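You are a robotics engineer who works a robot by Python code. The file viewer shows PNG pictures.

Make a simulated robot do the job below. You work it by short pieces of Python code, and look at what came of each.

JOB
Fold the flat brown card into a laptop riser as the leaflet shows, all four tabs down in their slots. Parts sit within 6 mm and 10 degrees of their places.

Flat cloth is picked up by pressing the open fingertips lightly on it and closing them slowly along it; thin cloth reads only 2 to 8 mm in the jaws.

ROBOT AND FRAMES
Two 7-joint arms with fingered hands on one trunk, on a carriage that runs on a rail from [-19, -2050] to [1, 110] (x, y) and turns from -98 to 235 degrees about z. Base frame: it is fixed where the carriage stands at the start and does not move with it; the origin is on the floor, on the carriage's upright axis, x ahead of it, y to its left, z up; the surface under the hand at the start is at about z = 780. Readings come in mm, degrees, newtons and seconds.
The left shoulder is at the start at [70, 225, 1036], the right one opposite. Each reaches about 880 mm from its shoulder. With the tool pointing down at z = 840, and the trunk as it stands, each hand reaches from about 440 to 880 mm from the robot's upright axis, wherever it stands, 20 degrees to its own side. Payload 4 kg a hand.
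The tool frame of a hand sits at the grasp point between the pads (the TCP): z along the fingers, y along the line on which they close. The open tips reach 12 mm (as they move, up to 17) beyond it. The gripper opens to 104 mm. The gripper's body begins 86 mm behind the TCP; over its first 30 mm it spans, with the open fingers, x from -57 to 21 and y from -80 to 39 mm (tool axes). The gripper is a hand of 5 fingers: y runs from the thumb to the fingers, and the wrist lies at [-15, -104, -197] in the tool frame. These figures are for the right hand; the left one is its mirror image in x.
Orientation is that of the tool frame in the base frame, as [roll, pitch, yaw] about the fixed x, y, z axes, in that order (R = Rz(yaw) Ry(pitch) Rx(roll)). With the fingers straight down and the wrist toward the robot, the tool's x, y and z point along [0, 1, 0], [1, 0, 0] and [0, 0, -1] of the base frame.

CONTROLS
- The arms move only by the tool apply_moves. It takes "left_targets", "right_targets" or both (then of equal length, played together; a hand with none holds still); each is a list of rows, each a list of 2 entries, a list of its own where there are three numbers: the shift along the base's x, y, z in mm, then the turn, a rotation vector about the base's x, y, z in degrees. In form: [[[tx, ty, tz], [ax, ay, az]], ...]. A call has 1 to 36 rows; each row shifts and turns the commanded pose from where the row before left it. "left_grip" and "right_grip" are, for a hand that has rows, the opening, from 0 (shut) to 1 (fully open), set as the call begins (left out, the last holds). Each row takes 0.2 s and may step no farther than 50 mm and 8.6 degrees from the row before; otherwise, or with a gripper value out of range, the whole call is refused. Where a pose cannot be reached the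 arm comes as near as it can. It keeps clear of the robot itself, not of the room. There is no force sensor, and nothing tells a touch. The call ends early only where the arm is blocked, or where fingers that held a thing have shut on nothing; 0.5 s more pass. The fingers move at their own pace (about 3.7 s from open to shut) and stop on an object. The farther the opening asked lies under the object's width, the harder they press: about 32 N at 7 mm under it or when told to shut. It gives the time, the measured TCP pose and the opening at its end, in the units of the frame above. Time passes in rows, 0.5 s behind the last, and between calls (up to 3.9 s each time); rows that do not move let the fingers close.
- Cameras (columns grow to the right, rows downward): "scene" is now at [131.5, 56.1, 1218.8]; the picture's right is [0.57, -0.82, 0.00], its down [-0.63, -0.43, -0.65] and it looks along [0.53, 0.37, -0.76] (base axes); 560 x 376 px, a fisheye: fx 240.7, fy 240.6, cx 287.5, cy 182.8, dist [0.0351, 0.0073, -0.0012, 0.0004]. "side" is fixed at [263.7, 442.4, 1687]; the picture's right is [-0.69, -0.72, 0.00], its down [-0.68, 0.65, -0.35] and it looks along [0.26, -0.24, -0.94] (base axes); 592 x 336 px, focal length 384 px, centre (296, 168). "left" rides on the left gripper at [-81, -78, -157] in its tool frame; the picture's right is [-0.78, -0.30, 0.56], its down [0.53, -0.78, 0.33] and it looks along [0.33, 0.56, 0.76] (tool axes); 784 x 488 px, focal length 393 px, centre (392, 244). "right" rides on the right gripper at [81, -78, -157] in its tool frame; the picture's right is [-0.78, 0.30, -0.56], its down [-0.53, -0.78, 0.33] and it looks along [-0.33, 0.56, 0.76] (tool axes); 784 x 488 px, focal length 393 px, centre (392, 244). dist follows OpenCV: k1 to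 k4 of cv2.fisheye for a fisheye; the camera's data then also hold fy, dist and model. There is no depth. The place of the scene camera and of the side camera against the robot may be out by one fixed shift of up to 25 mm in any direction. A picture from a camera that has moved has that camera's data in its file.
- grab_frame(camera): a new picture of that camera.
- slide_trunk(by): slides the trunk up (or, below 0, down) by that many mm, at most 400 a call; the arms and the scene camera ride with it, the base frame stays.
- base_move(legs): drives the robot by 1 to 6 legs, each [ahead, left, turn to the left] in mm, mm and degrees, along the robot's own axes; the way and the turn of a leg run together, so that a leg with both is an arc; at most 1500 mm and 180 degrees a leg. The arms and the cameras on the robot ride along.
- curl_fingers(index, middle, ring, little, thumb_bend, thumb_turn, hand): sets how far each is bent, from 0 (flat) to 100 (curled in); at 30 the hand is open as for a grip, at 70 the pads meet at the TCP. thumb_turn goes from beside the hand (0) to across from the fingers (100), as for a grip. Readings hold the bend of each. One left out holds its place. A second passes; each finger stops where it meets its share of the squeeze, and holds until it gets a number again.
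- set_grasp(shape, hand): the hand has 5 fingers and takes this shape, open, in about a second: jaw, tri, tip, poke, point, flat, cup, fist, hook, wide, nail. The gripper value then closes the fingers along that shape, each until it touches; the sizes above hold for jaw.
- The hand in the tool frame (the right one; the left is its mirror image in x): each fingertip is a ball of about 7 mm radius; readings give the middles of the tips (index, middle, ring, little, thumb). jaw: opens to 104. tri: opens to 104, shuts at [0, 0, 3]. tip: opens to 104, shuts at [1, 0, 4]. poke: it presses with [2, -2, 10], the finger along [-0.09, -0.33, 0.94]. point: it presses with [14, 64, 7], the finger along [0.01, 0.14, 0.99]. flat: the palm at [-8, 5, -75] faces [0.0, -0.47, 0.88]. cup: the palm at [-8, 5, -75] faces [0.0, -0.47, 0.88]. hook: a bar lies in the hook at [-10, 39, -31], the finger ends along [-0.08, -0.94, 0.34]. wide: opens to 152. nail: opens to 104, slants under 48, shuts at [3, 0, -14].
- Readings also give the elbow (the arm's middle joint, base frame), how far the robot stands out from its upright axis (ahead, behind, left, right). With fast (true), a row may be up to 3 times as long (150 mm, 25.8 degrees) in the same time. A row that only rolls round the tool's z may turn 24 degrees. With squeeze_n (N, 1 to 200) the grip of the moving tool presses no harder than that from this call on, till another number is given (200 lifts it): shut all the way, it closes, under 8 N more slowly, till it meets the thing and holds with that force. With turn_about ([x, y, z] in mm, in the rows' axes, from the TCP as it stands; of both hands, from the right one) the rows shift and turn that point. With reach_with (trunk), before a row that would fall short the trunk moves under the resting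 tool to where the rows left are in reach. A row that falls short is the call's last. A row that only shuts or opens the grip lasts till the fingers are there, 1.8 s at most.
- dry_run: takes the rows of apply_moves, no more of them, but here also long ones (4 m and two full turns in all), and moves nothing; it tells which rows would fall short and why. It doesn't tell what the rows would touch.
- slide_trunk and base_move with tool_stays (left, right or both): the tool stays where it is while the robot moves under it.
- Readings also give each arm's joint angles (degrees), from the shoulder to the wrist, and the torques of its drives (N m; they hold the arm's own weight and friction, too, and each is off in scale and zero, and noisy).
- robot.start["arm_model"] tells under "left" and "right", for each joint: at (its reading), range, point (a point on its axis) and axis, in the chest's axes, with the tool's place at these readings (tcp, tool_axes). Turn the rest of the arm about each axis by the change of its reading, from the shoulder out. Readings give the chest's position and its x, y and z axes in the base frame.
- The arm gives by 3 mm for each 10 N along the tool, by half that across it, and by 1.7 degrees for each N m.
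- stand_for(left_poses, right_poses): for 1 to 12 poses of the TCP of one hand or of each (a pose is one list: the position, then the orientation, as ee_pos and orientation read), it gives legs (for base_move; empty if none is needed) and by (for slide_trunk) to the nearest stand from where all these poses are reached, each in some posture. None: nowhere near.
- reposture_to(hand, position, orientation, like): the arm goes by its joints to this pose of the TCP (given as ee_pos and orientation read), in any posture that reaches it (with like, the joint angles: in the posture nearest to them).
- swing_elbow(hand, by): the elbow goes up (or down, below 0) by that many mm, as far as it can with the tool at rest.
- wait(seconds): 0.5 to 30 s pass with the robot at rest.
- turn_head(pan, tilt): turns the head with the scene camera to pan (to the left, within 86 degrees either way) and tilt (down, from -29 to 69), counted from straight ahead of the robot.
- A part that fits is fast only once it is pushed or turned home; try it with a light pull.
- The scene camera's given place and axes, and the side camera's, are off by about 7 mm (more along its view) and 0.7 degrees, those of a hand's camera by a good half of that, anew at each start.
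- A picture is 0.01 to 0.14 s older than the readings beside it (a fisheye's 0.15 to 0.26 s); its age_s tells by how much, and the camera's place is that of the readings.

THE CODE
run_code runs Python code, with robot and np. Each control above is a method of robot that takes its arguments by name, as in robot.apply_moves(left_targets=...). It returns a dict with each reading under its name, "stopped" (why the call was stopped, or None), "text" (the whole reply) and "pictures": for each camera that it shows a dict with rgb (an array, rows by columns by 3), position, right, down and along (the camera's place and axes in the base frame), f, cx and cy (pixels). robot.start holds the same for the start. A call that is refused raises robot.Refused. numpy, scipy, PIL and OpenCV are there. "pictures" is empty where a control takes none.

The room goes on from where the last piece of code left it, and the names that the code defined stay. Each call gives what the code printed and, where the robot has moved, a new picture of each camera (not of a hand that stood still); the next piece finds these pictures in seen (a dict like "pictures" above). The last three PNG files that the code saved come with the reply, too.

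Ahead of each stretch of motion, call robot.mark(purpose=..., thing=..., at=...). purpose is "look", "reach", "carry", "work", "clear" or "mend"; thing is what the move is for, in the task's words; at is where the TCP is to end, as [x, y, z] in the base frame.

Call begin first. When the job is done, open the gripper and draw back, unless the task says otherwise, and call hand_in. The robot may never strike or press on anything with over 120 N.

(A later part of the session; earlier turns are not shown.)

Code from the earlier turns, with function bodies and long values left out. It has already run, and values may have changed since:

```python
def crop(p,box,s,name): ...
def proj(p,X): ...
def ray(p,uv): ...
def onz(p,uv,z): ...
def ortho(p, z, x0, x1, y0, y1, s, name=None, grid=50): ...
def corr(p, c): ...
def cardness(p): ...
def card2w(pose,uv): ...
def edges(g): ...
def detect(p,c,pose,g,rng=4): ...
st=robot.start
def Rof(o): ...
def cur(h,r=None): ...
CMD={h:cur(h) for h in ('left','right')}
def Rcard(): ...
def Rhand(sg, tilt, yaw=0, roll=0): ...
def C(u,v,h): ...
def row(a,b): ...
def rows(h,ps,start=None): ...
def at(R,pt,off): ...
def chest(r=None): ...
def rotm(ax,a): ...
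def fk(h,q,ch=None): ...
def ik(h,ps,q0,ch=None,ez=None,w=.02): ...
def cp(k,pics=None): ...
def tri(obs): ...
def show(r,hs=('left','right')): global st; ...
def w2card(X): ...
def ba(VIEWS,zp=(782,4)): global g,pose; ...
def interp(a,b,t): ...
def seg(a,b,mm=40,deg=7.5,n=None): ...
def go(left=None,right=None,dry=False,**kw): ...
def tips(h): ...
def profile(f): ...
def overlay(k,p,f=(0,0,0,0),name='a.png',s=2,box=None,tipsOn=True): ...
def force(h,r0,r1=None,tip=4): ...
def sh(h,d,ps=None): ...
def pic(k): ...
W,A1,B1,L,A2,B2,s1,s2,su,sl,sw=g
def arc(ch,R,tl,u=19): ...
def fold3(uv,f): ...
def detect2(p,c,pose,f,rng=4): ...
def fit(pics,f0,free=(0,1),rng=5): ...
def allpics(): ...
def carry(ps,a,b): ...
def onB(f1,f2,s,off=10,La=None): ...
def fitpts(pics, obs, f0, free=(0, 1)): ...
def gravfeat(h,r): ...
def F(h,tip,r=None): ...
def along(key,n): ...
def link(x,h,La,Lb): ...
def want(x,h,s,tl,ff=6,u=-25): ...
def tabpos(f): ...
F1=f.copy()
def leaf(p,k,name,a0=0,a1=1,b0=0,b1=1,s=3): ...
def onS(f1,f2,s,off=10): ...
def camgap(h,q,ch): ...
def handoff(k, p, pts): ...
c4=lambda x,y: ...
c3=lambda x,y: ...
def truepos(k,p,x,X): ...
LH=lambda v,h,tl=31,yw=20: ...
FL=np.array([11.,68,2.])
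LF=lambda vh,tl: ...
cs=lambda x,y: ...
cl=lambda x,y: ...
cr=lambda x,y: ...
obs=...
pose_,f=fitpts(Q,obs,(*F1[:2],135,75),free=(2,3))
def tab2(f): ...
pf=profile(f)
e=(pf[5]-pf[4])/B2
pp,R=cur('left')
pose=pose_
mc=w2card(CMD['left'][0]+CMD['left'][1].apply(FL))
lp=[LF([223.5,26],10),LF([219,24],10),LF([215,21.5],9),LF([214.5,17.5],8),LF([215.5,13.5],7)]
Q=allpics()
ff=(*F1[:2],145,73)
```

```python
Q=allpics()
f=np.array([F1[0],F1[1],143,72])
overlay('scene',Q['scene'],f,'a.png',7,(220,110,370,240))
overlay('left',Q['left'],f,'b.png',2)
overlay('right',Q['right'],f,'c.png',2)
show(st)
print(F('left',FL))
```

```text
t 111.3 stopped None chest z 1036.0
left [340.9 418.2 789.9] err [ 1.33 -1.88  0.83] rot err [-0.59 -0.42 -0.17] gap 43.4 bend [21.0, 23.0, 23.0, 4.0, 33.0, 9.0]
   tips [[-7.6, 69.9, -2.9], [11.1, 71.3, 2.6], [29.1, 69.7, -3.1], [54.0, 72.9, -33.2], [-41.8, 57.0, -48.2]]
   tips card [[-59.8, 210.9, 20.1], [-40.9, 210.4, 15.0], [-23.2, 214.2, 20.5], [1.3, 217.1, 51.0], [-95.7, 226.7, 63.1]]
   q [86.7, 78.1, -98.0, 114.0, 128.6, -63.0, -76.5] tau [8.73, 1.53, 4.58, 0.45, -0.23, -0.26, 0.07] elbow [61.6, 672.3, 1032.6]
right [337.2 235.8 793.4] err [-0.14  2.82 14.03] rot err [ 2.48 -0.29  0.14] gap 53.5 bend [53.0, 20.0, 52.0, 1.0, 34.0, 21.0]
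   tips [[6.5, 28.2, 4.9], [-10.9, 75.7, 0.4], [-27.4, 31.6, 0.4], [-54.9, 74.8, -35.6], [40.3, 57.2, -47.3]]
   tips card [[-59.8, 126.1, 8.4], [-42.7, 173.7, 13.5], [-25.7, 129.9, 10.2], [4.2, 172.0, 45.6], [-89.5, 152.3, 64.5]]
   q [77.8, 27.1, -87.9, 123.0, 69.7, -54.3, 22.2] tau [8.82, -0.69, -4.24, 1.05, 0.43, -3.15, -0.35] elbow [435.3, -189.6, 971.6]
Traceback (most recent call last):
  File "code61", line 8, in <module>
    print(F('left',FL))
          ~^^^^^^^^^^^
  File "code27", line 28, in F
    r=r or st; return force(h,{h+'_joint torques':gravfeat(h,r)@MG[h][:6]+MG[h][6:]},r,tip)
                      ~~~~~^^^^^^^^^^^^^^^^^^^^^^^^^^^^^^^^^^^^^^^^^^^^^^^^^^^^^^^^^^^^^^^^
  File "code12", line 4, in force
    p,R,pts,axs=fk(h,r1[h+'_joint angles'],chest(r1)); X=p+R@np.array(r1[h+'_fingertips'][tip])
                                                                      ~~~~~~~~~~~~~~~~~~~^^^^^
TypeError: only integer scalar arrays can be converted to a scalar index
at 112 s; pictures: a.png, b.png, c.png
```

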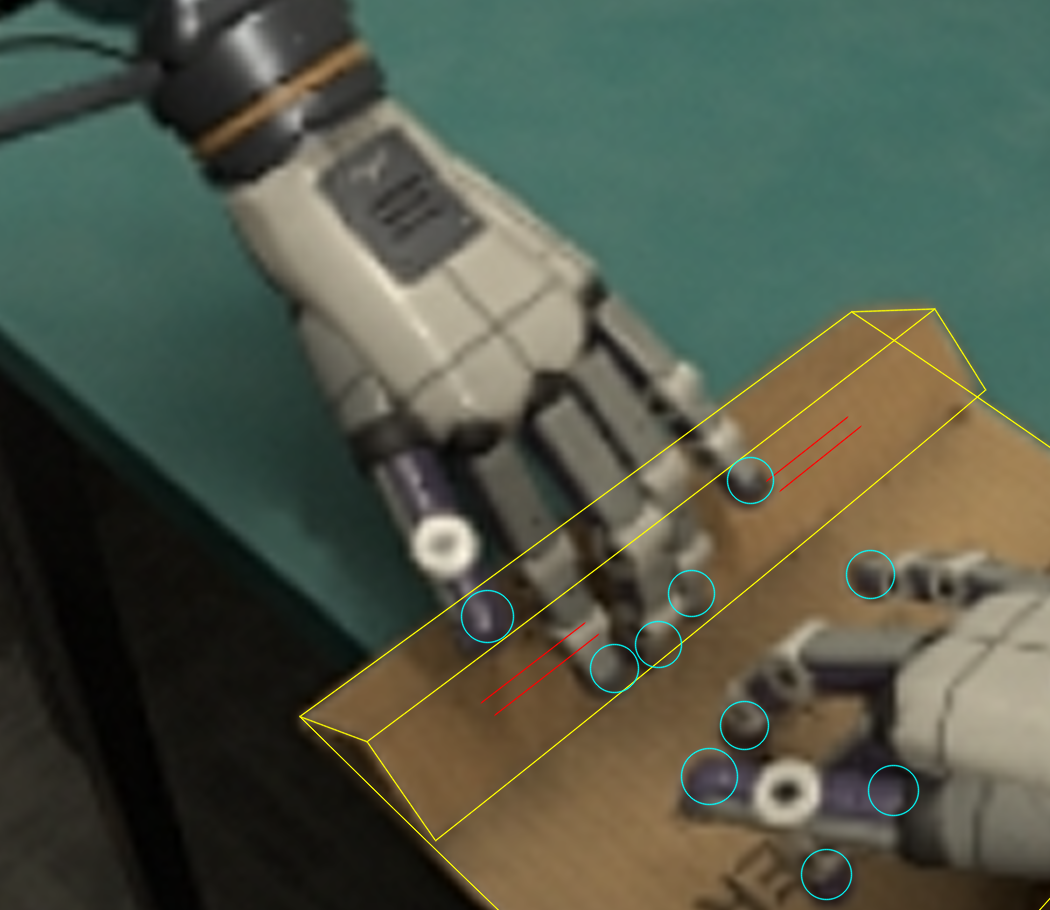

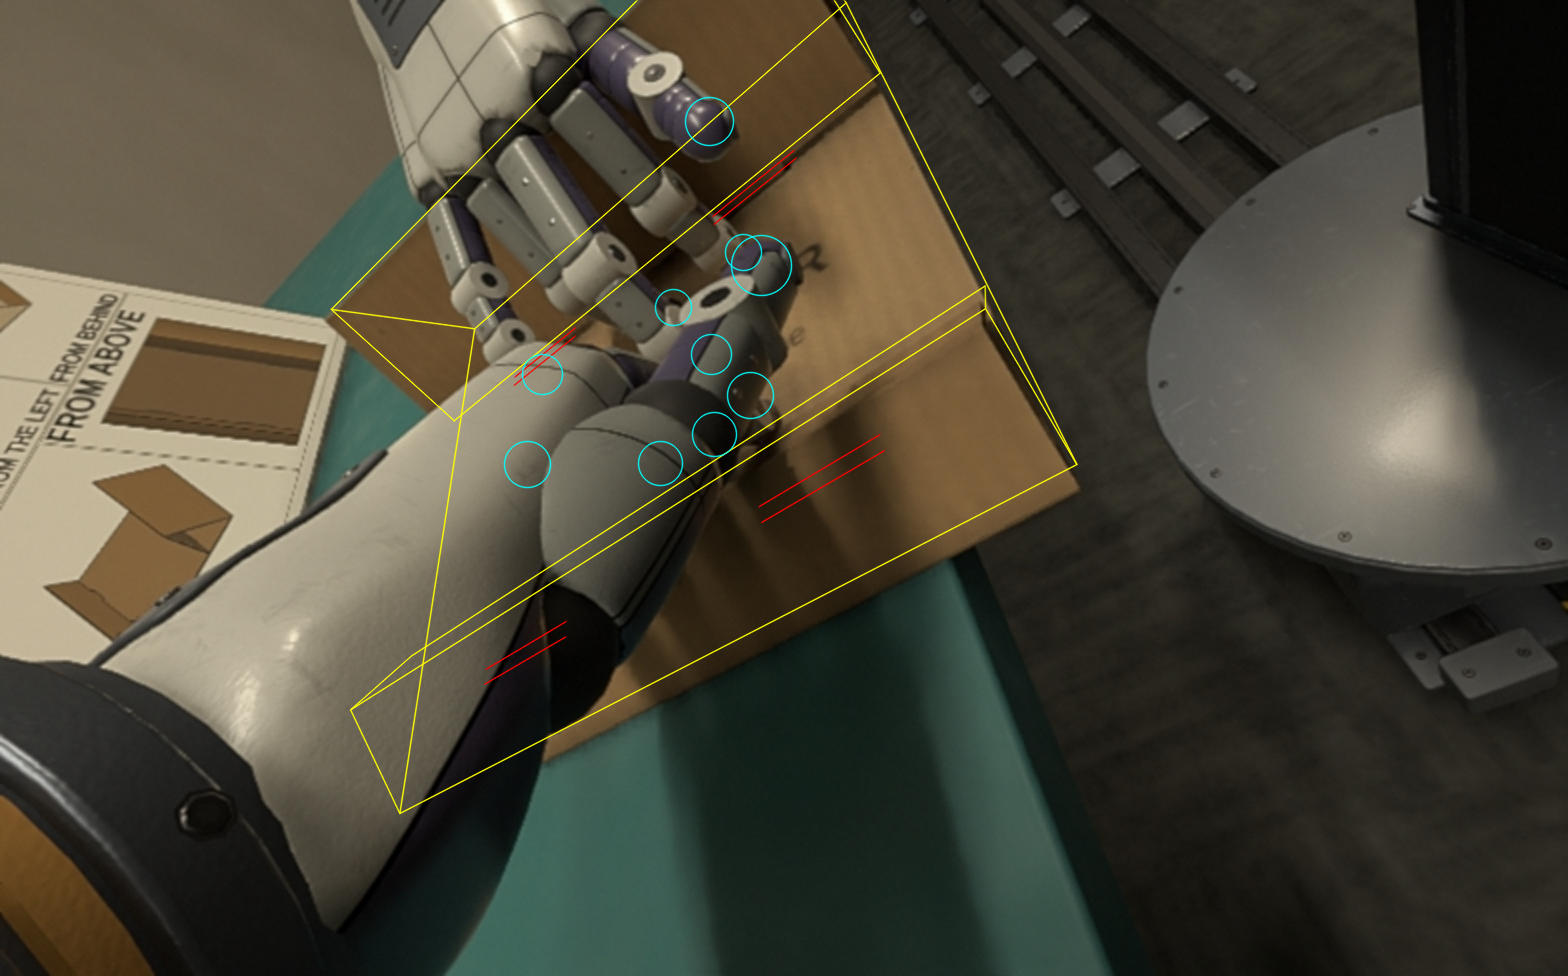

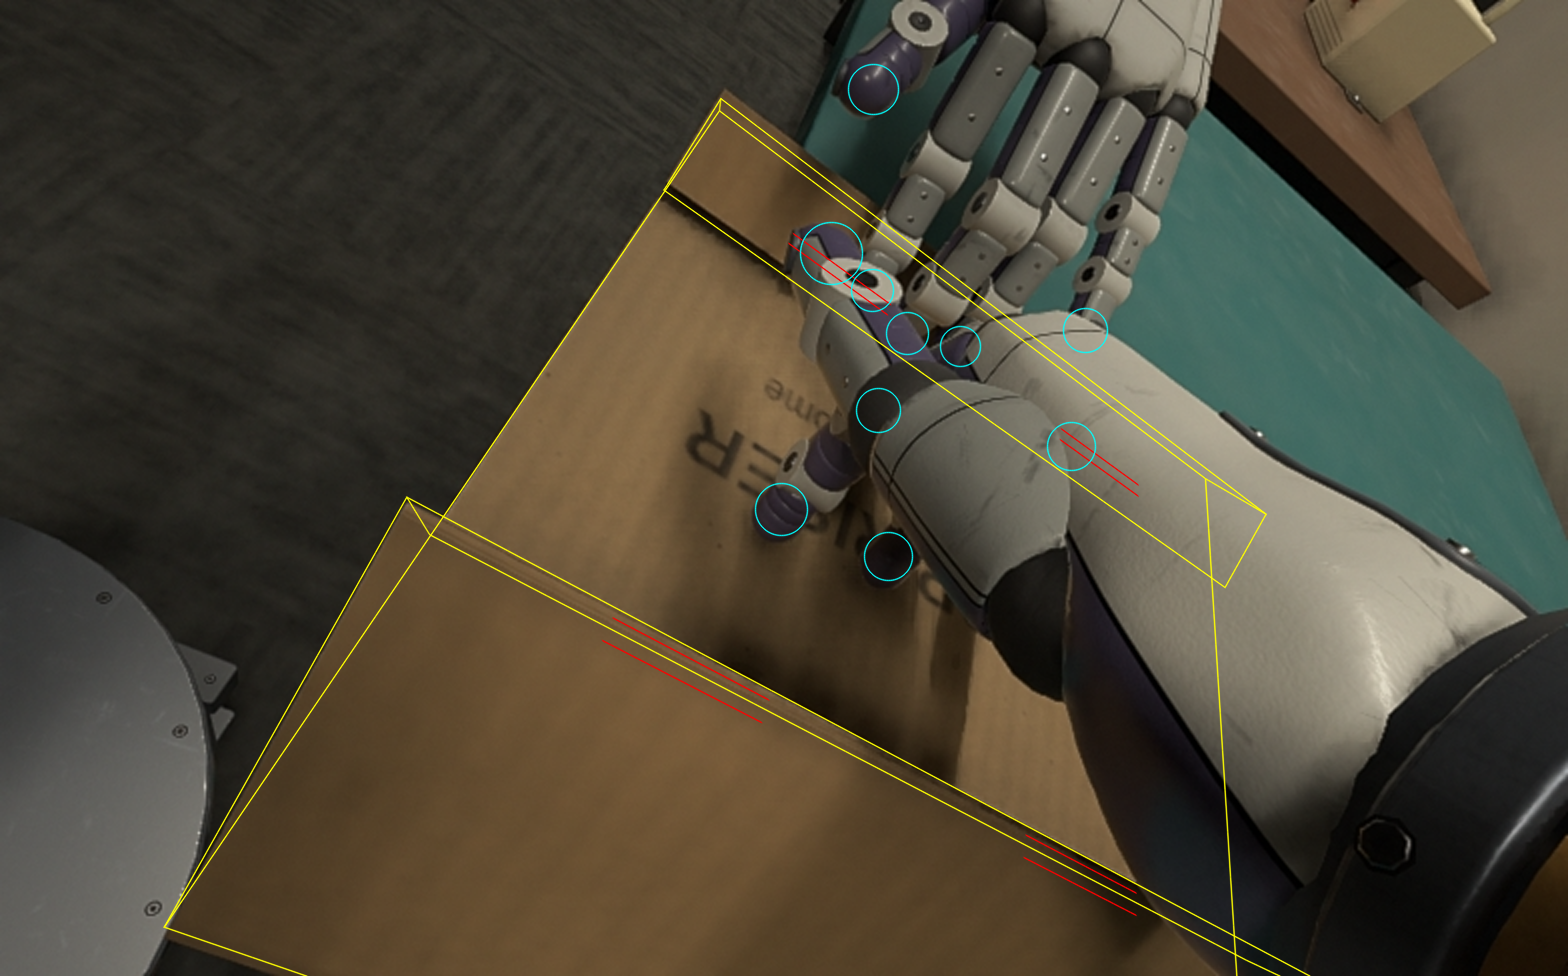

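```python
print(F('left',1))
ps,f=fit(Q,[F1[0],F1[1],143,72],free=(2,3),rng=4)
print(tab2(f), [ (s,onS(f[2],f[3],s,9).round(1)) for s in (22,24,26,28,30)])
for x,h in ((62,2),(58,2),(54,2),(50,2),(46,2),(42,2),(39,2),(36,2),(36,-3)):
    a=link(x,h,A2,37); print(x,h,np.round(a,1),onS(*a,25,9).round(1),onS(*a,28,9).round(1),'ridge',profile([0,0,*a])[4].round(1))
crop(Q['left'],(300,60,700,400),3,'a.png'); crop(Q['right'],(250,0,700,320),3,'b.png'); crop(Q['scene'],(220,110,370,240),7,'c.png')
```

```text
[ 0.9  -1.7   4.15]
{'scene': 25, 'side': 32, 'left': 0, 'right': 4} rms 2.04 pose [385.33 136.33 781.87  -2.6 ] fold [124.34 124.84 140.78  77.11] profile [[76.0, 3.4], [49.6, 72.7], [0.0, 0.0], [271.2, 0.0], [239.0, 26.3], [212.0, 5.3]]
[61.41  3.57] [(22, array([216.1,  19.9])), (24, array([214.5,  18.7])), (26, array([212.9,  17.4])), (28, array([211.3,  16.2])), (30, array([209.8,  15. ]))]
62 2 [142.8  75.9] [212.9  16.5] [210.6  14.7] ridge [238.1  25.1]
58 2 [138.6  85. ] [215.7  16.8] [213.5  14.7] ridge [240.   27.5]
54 2 [134.8  93.3] [218.5  16.9] [216.5  14.7] ridge [241.9  29.5]
50 2 [131.2 101.1] [221.4  17. ] [219.6  14.6] ridge [243.8  31.3]
46 2 [127.9 108.5] [224.3  17. ] [222.7  14.5] ridge [245.7  32.8]
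42 2 [124.8 115.6] [227.3  16.9] [225.8  14.3] ridge [247.5  34.2]
39 2 [122.5 120.7] [229.5  16.8] [228.2  14.1] ridge [248.8  35. ]
36 2 [120.4 125.8] [231.8  16.6] [230.6  13.9] ridge [250.1  35.8]
36 -3 [128.4 125.6] [229.8  11. ] [229.    8.1] ridge [245.4  32.6]
at 112 s; pictures: a.png, b.png, c.png
```

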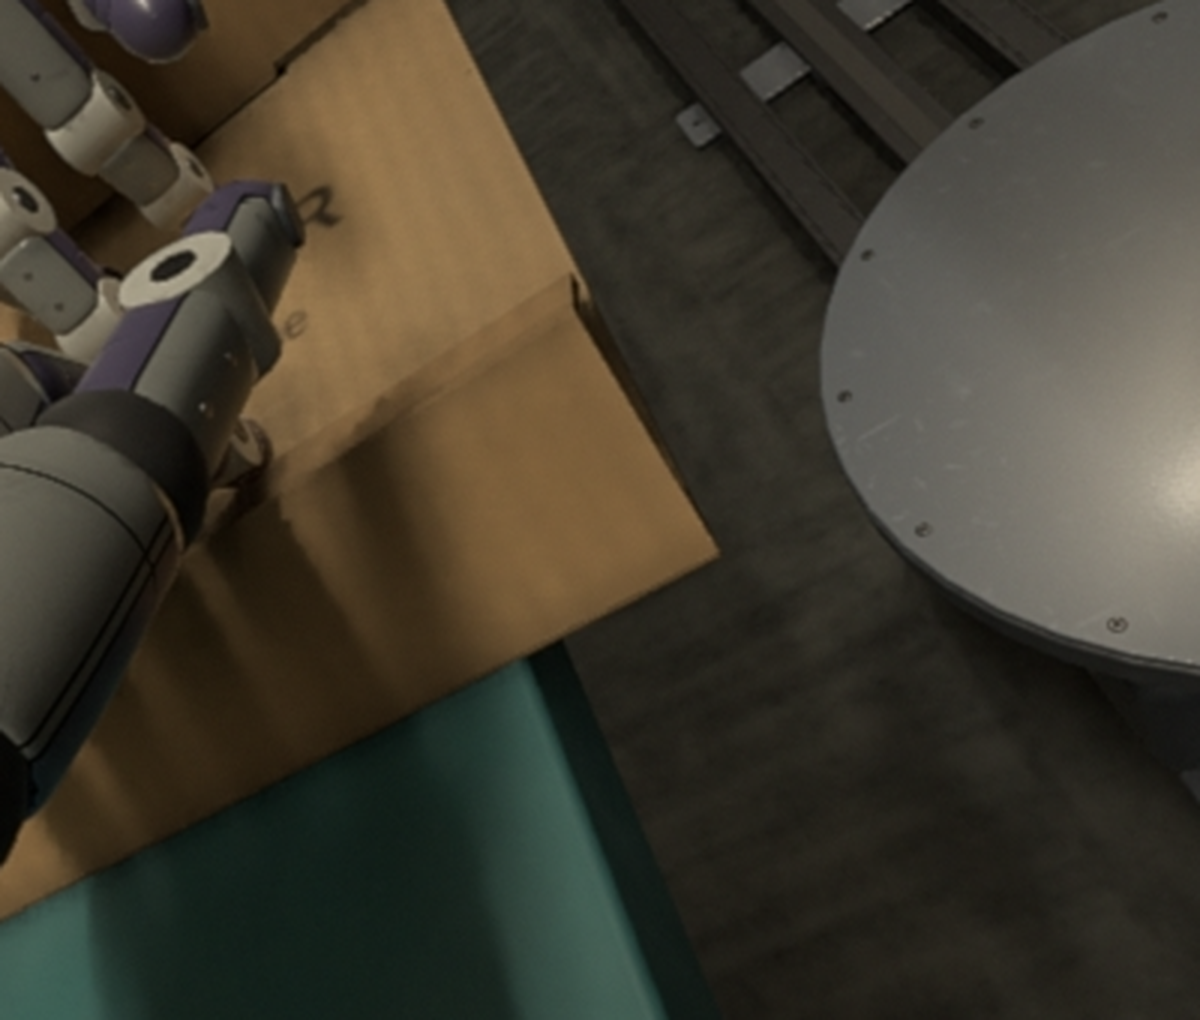

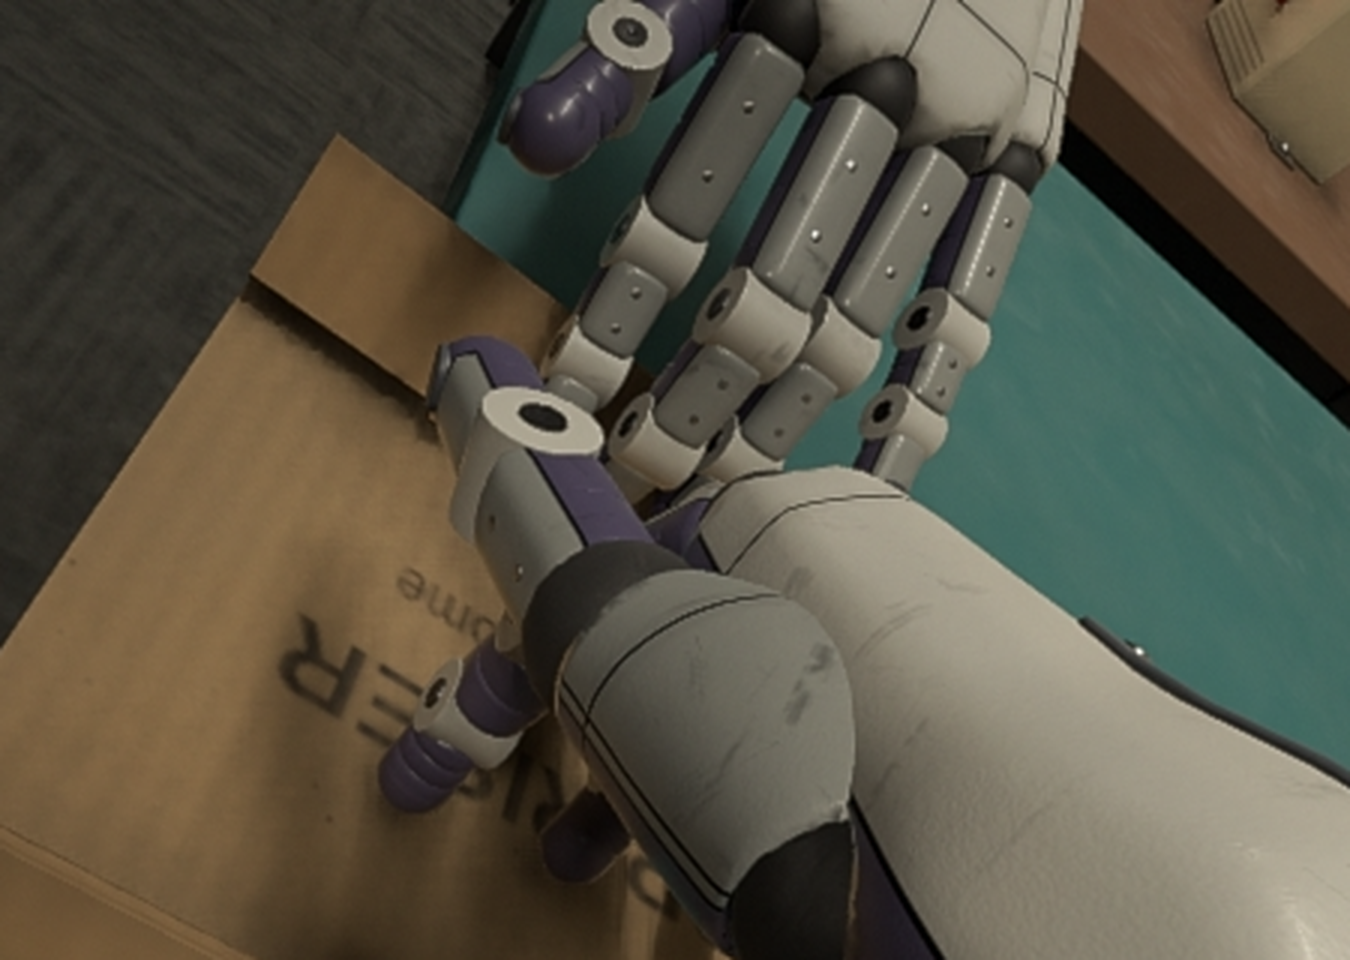

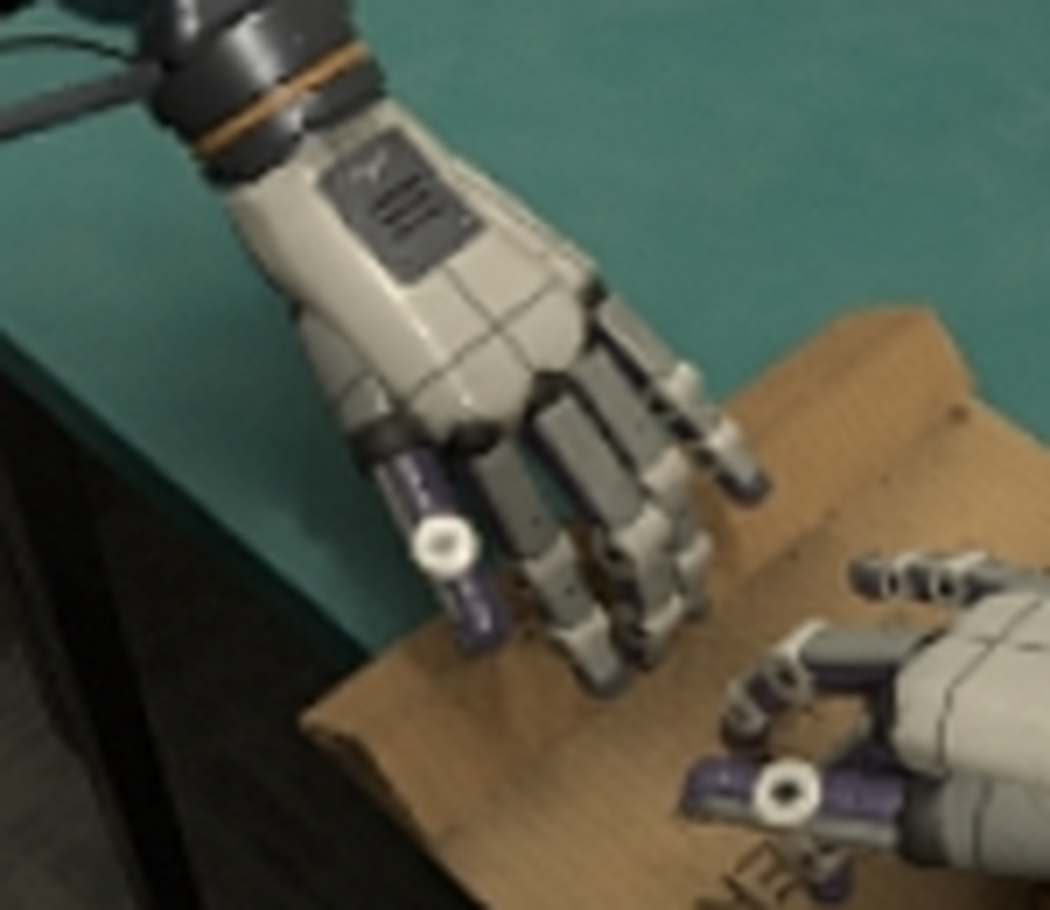

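```python
a=np.array([215.5,13.5,7]); b=np.array([230,12,-5])
P=[LF((a+(b-a)*t)[:2],(a+(b-a)*t)[2]) for t in np.linspace(0,1,6)[1:]]
robot.mark(purpose="work",thing="low flap of the card",at=P[-1][0].tolist())
r=go(P)
print(F('left',1),F('right',0))
Q=allpics()
ps,f=fit(Q,[F1[0],F1[1],130,102],free=(2,3),rng=4); print(tab2(f))
overlay('scene',Q['scene'],f,'a.png',7,(220,110,370,240))
overlay('left',Q['left'],f,'b.png',3,(300,60,700,400))
overlay('right',Q['right'],f,'c.png',3,(250,0,700,320))
```

```text
t 113.7 stopped None chest z 1037.1
left [341.3 431.9 803.9] err [ 1.   -2.49  2.11] rot err [-0.89 -0.43 -0.27] gap 45.0 bend [25.0, 24.0, 24.0, 4.0, 33.0, 10.0]
   tips [[-6.8, 66.0, -0.5], [10.6, 68.9, 1.7], [28.7, 68.8, -1.8], [54.0, 72.9, -33.2], [-41.8, 57.0, -48.2]]
   tips card [[-59.5, 227.7, 17.8], [-41.9, 226.4, 15.5], [-23.9, 227.8, 19.1], [1.6, 223.5, 50.3], [-95.2, 230.3, 65.7]]
   q [91.1, 76.3, -96.8, 117.6, 117.1, -68.0, -64.2] tau [8.9, 1.96, 3.93, -2.96, -1.75, -1.01, -0.11] elbow [70.4, 666.3, 1032.8]
[ 0.88 -9.25  5.37] [ 3.14  0.2  27.65]
{'scene': 24, 'side': 38, 'left': 7, 'right': 2} rms 2.42 pose [386.6  135.74 781.87  -2.17] fold [124.34 124.84 131.38 103.56] profile [[76.0, 3.4], [49.6, 72.7], [0.0, 0.0], [271.2, 0.0], [243.7, 31.2], [224.1, 3.2]]
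[48.74  0.91]
at 114 s; pictures: scene, left, side, a.png, b.png, c.png
```

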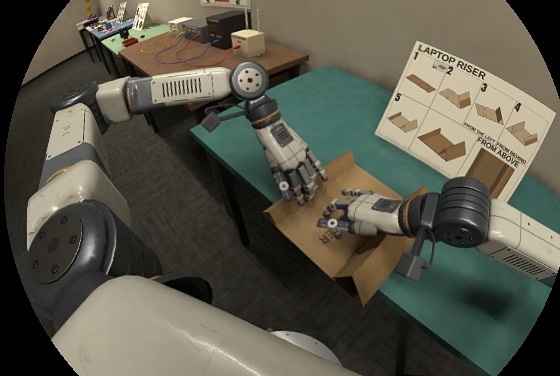

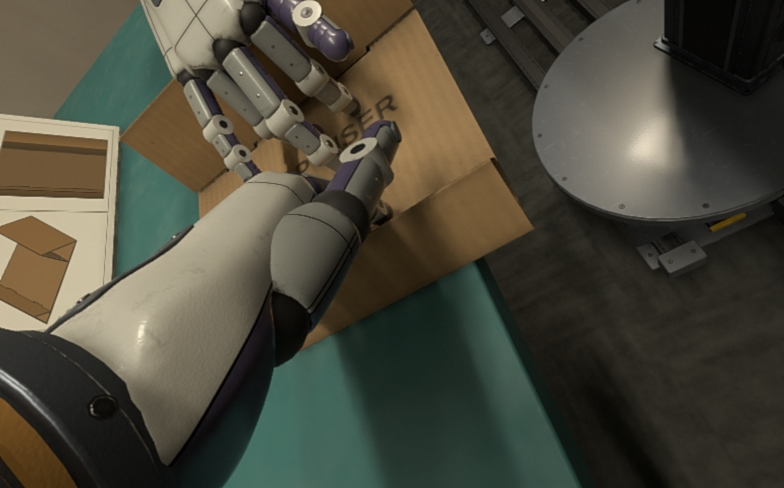

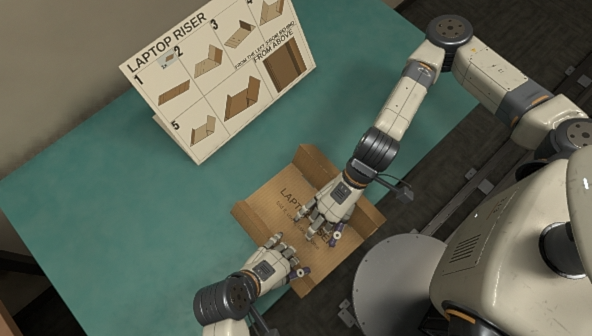

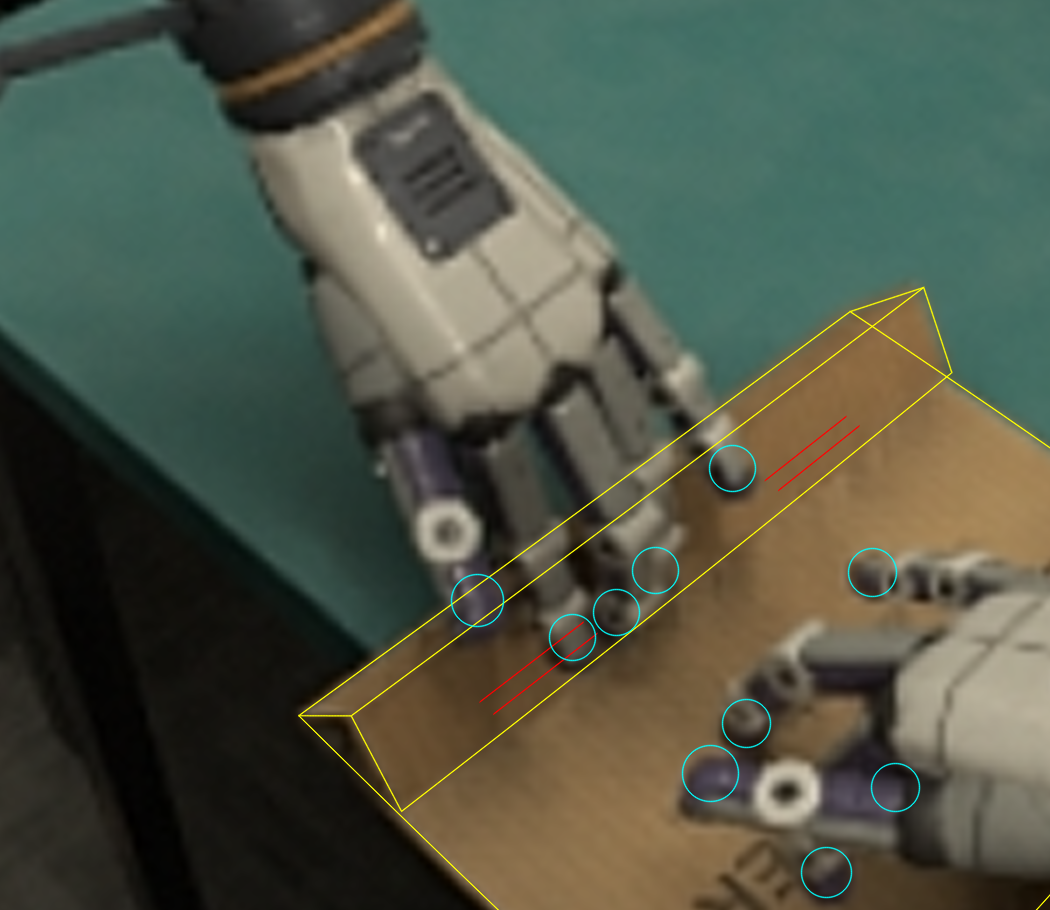

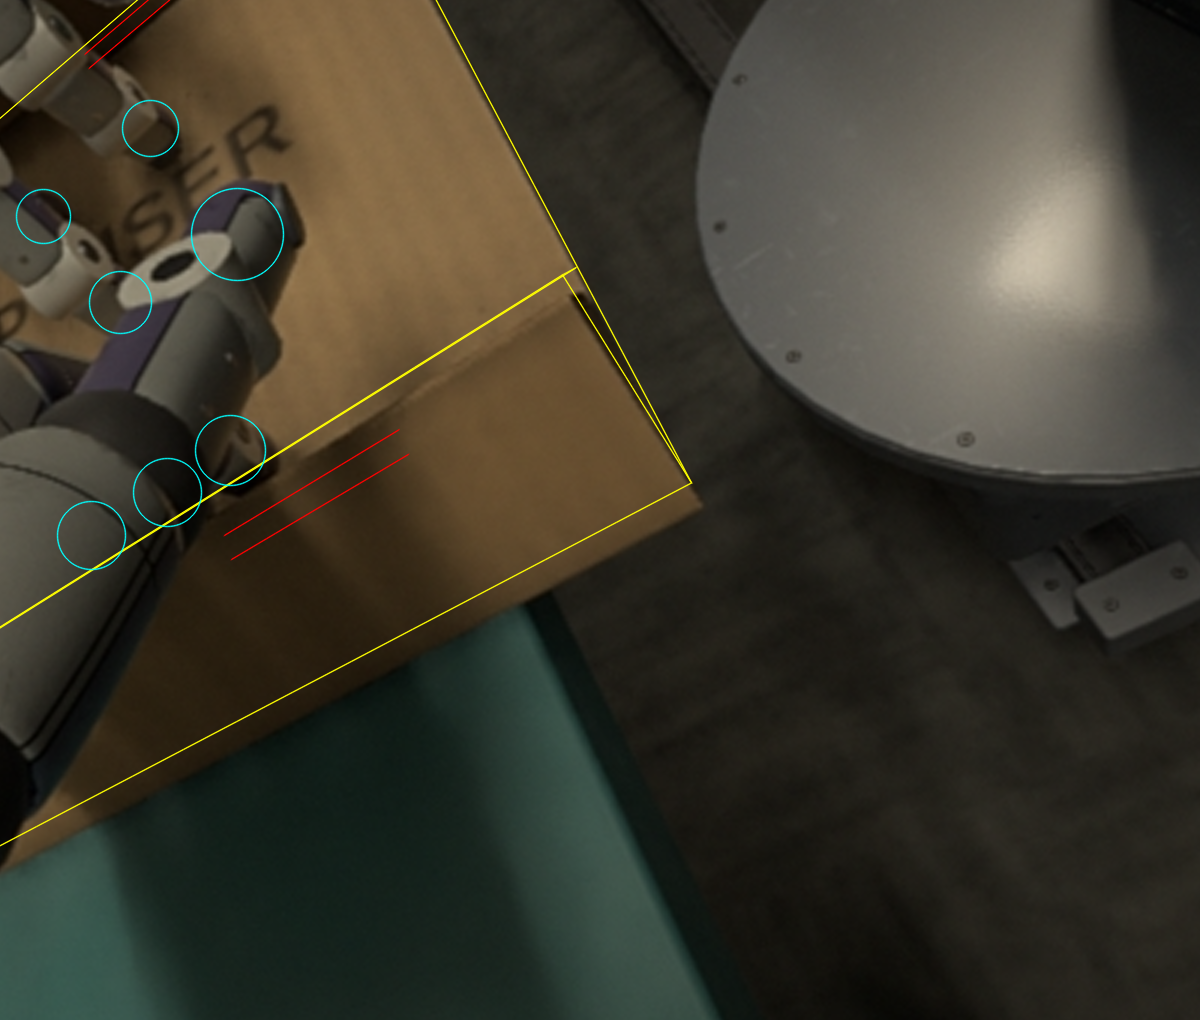

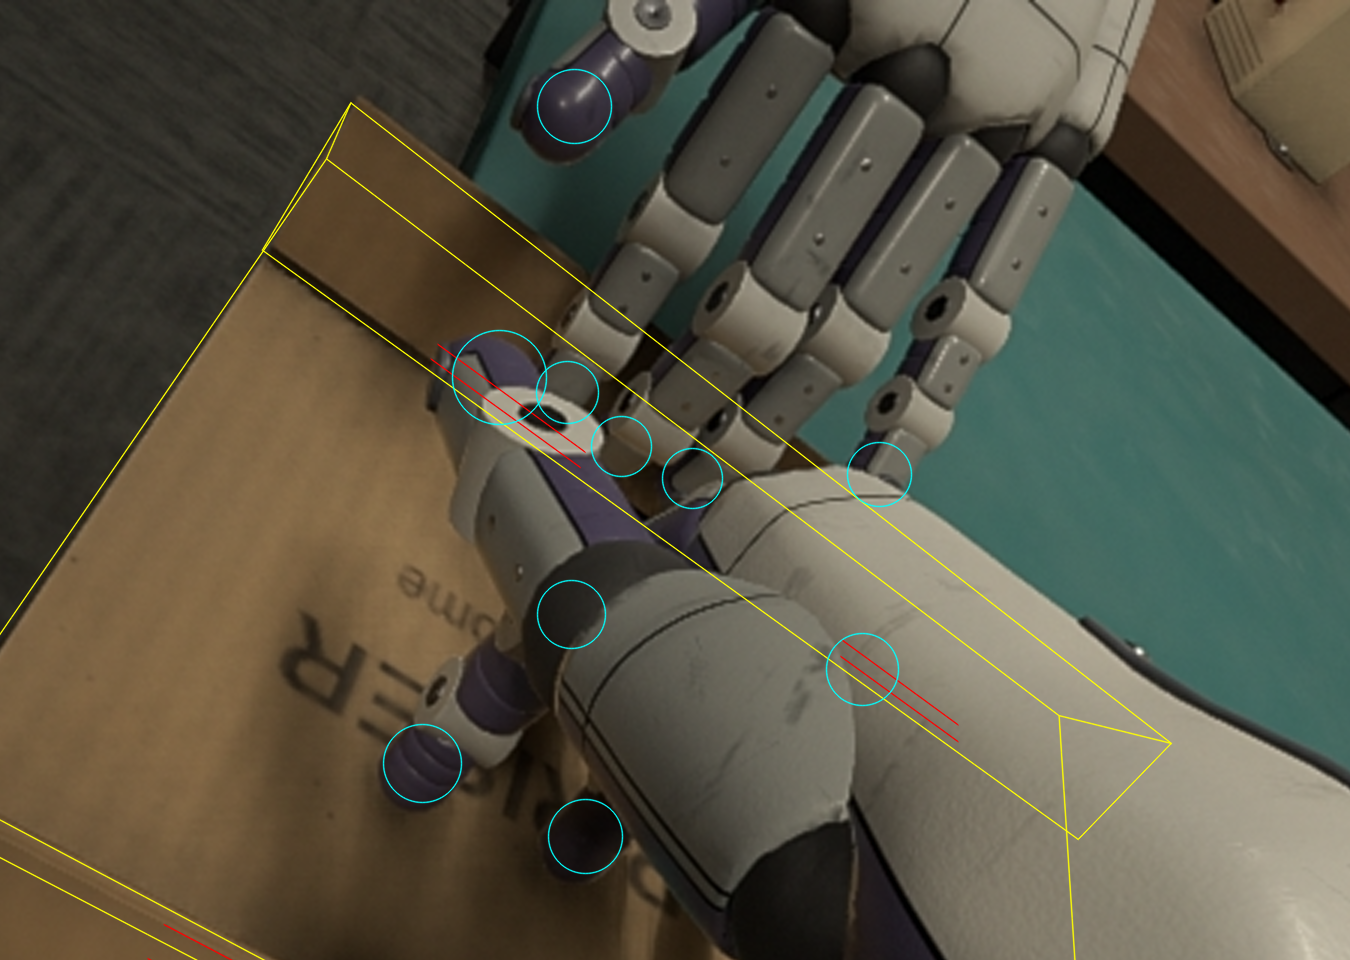

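```python
obs=[('left',-1,4,cl(702,507)),('left',-1,5,cl(572,296)),('right',-1,4,cr(360,96)),('right',-1,5,cr(268,247)),
('scene',-1,3,cs(300,716)),('scene',-1,4,cs(350,716)),('scene',1,4,cs(922,285)),('scene',1,5,cs(950,372))]
ps,f=fitpts(Q,obs,f,free=(2,3)); print(tab2(f))
crop(Q['left'],(380,100,560,280),6,'a.png'); crop(Q['right'],(300,0,460,160),7,'b.png'); crop(Q['scene'],(220,110,370,240),7,'c.png')
```

```text
res [-15.4 -23.8   1.   -0.8  -0.2   0.7   0.2   0.1  -0.9  -1.8  -0.4  -1.4   0.2   0.1  -0.3  -0.2] 
pose [384.28 137.8  781.87  -3.29] fold [124.34 124.84 132.51 104.64] [[76.0, 3.4], [49.6, 72.7], [0.0, 0.0], [271.2, 0.0], [243.1, 30.6], [224.6, 2.0]]
[48.16 -0.44]
at 114 s; pictures: a.png, b.png, c.png
```

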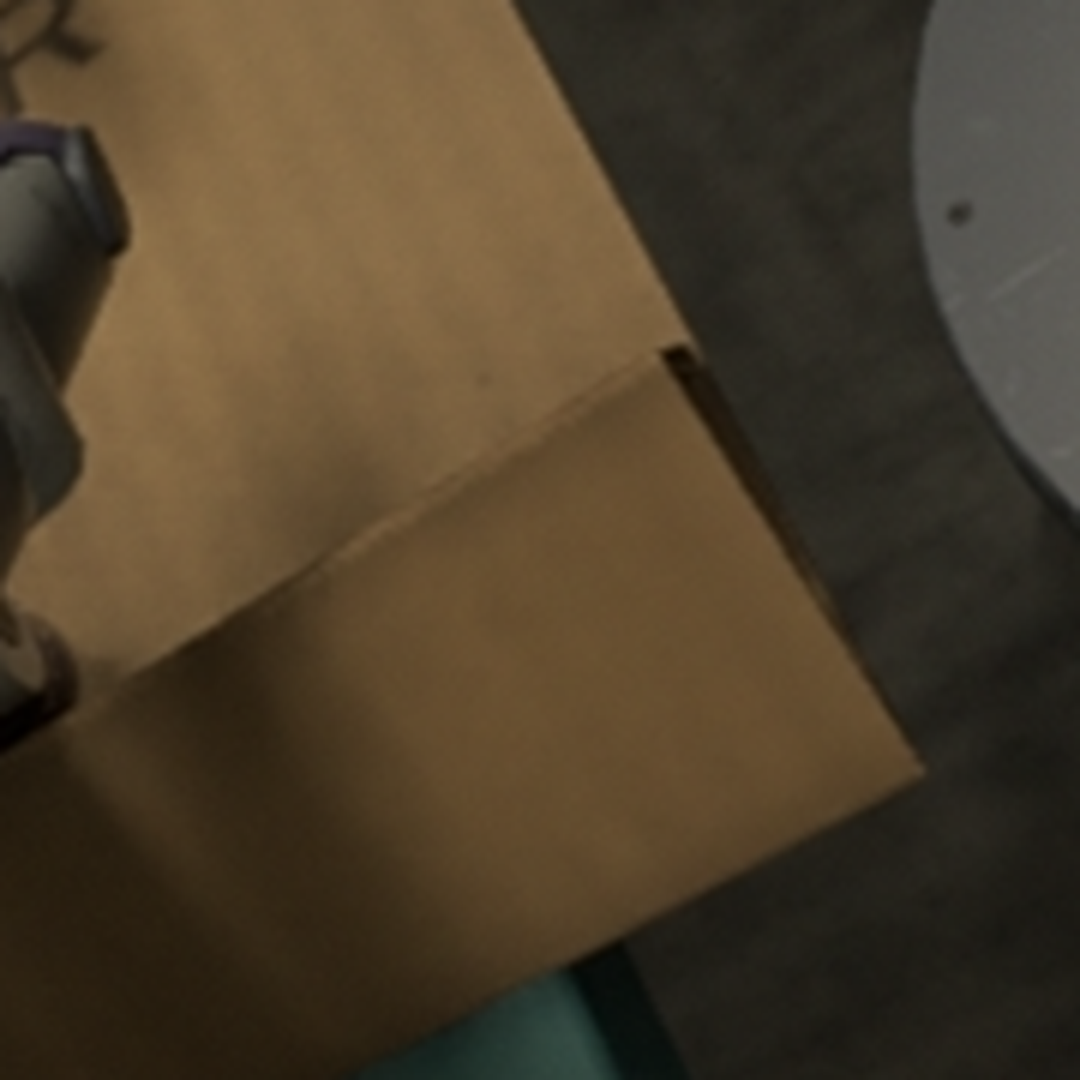

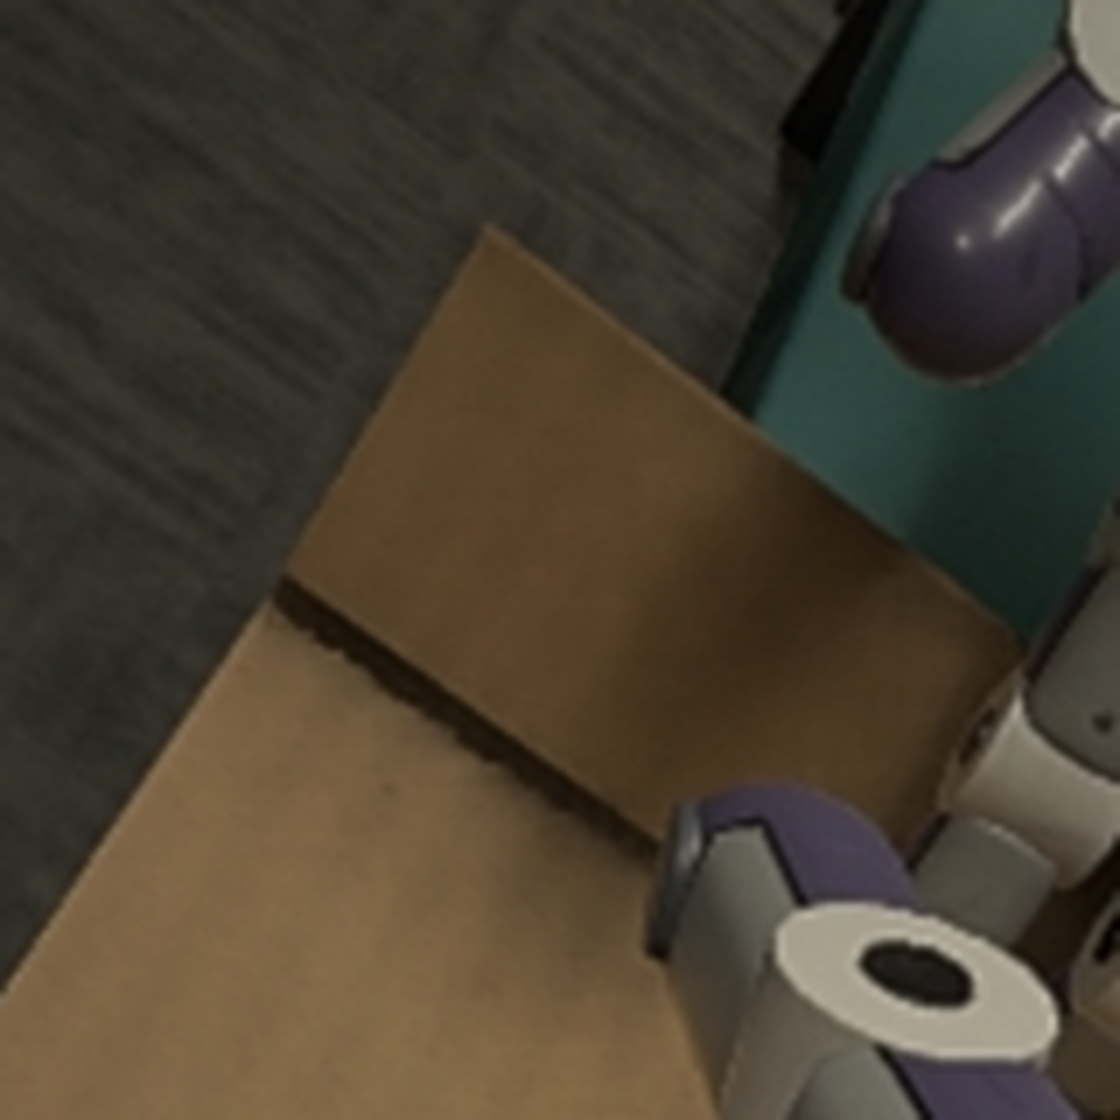

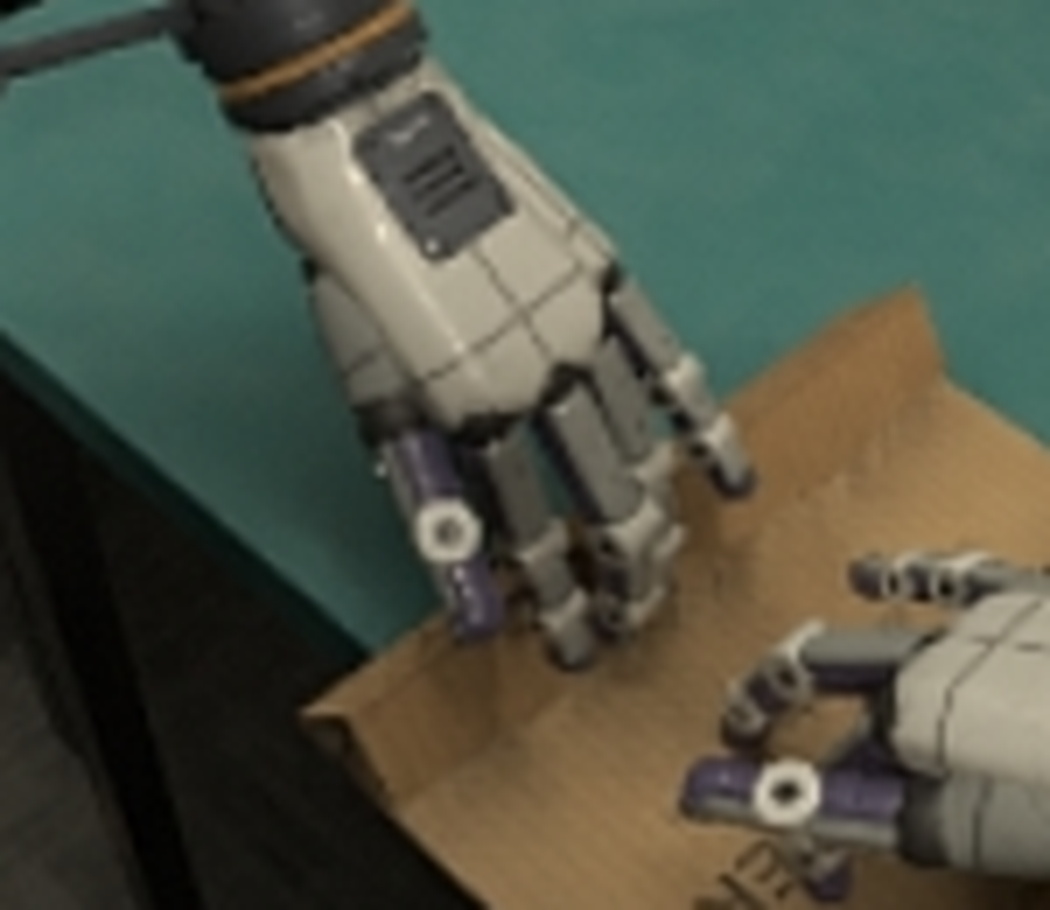

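```python
obs[0]=('left',-1,3,cl(702,507)); obs[1]=('left',-1,4,cl(572,296))
ps,f=fitpts(Q,obs,f,free=(2,3)); print(tab2(f))
a=np.array([230,12,-5]); b=np.array([238.5,11.5,-13])
P=[LF((a+(b-a)*t)[:2],(a+(b-a)*t)[2]) for t in np.linspace(0,1,6)[1:]]
PR=[sh('right',[0,0,-3])]
robot.mark(purpose="work",thing="low flap of the card",at=P[-1][0].tolist())
r=go(P,PR)
print(F('left',1),F('right',0))
Q=allpics()
ps,f=fit(Q,[F1[0],F1[1],123,124],free=(2,3),rng=4); print(tab2(f))
overlay('scene',Q['scene'],f,'a.png',7,(220,110,370,240))
overlay('left',Q['left'],f,'b.png',3,(300,60,700,400))
overlay('right',Q['right'],f,'c.png',3,(250,0,700,320))
```

```text
res [-0.7 -0.7 -0.6 -0.6 -0.6  0.6 -0.2 -0.  -1.2 -1.6 -0.6 -1.1 -0.1  0.2 -0.  -0.1] 
pose [384.11 138.06 781.87  -3.17] fold [124.34 124.84 132.78 101.66] [[76.0, 3.4], [49.6, 72.7], [0.0, 0.0], [271.2, 0.0], [242.9, 30.5], [223.1, 2.7]]
[49.76  0.42]
t 115.7 stopped None chest z 1037.1
left [342.1 436.4 813.3] err [ 1.32 -4.72  2.68] rot err [-0.88 -0.63 -0.17] gap 45.6 bend [28.0, 28.0, 23.0, 4.0, 33.0, 10.0]
   tips [[-6.9, 60.4, 2.2], [10.6, 63.0, 3.6], [28.4, 68.8, -3.8], [54.0, 72.9, -33.2], [-41.8, 57.0, -48.2]]
   tips card [[-59.4, 239.5, 16.5], [-41.8, 238.7, 14.8], [-23.5, 233.0, 21.0], [2.6, 225.0, 49.2], [-94.1, 229.3, 66.2]]
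   q [93.9, 74.3, -96.2, 119.9, 110.2, -72.2, -56.5] tau [8.97, 0.86, 3.35, -1.88, -1.38, -1.16, -0.02] elbow [80.9, 669.5, 1039.6]
right [337.  235.5 793.5] err [-0.34  2.52 17.13] rot err [ 2.78 -0.4   0.11] gap 53.7 bend [53.0, 20.0, 52.0, 1.0, 34.0, 21.0]
   tips [[6.2, 28.3, 4.6], [-10.9, 75.7, 0.4], [-27.4, 31.6, 0.4], [-54.9, 74.8, -35.6], [40.3, 57.2, -47.3]]
   tips card [[-59.7, 125.9, 8.9], [-42.9, 173.3, 14.0], [-25.9, 129.6, 10.5], [4.0, 171.4, 46.2], [-89.7, 151.8, 64.8]]
   q [77.6, 27.1, -87.9, 123.0, 69.4, -54.1, 22.2] tau [7.81, 0.38, -4.8, 0.95, 0.62, -3.55, -0.43] elbow [434.1, -187.3, 971.4]
[ 1.09 -6.81  6.21] [ 2.85  0.43 30.05]
{'scene': 27, 'side': 37, 'left': 8, 'right': 7} rms 1.61 pose [386.33 136.92 781.87  -2.28] fold [124.34 124.84 121.07 124.77] profile [[76.0, 3.4], [49.6, 72.7], [0.0, 0.0], [271.2, 0.0], [249.7, 35.6], [235.7, 4.5]]
[36.6   1.86]
at 116 s; pictures: scene, left, side, a.png, b.png, c.png
```

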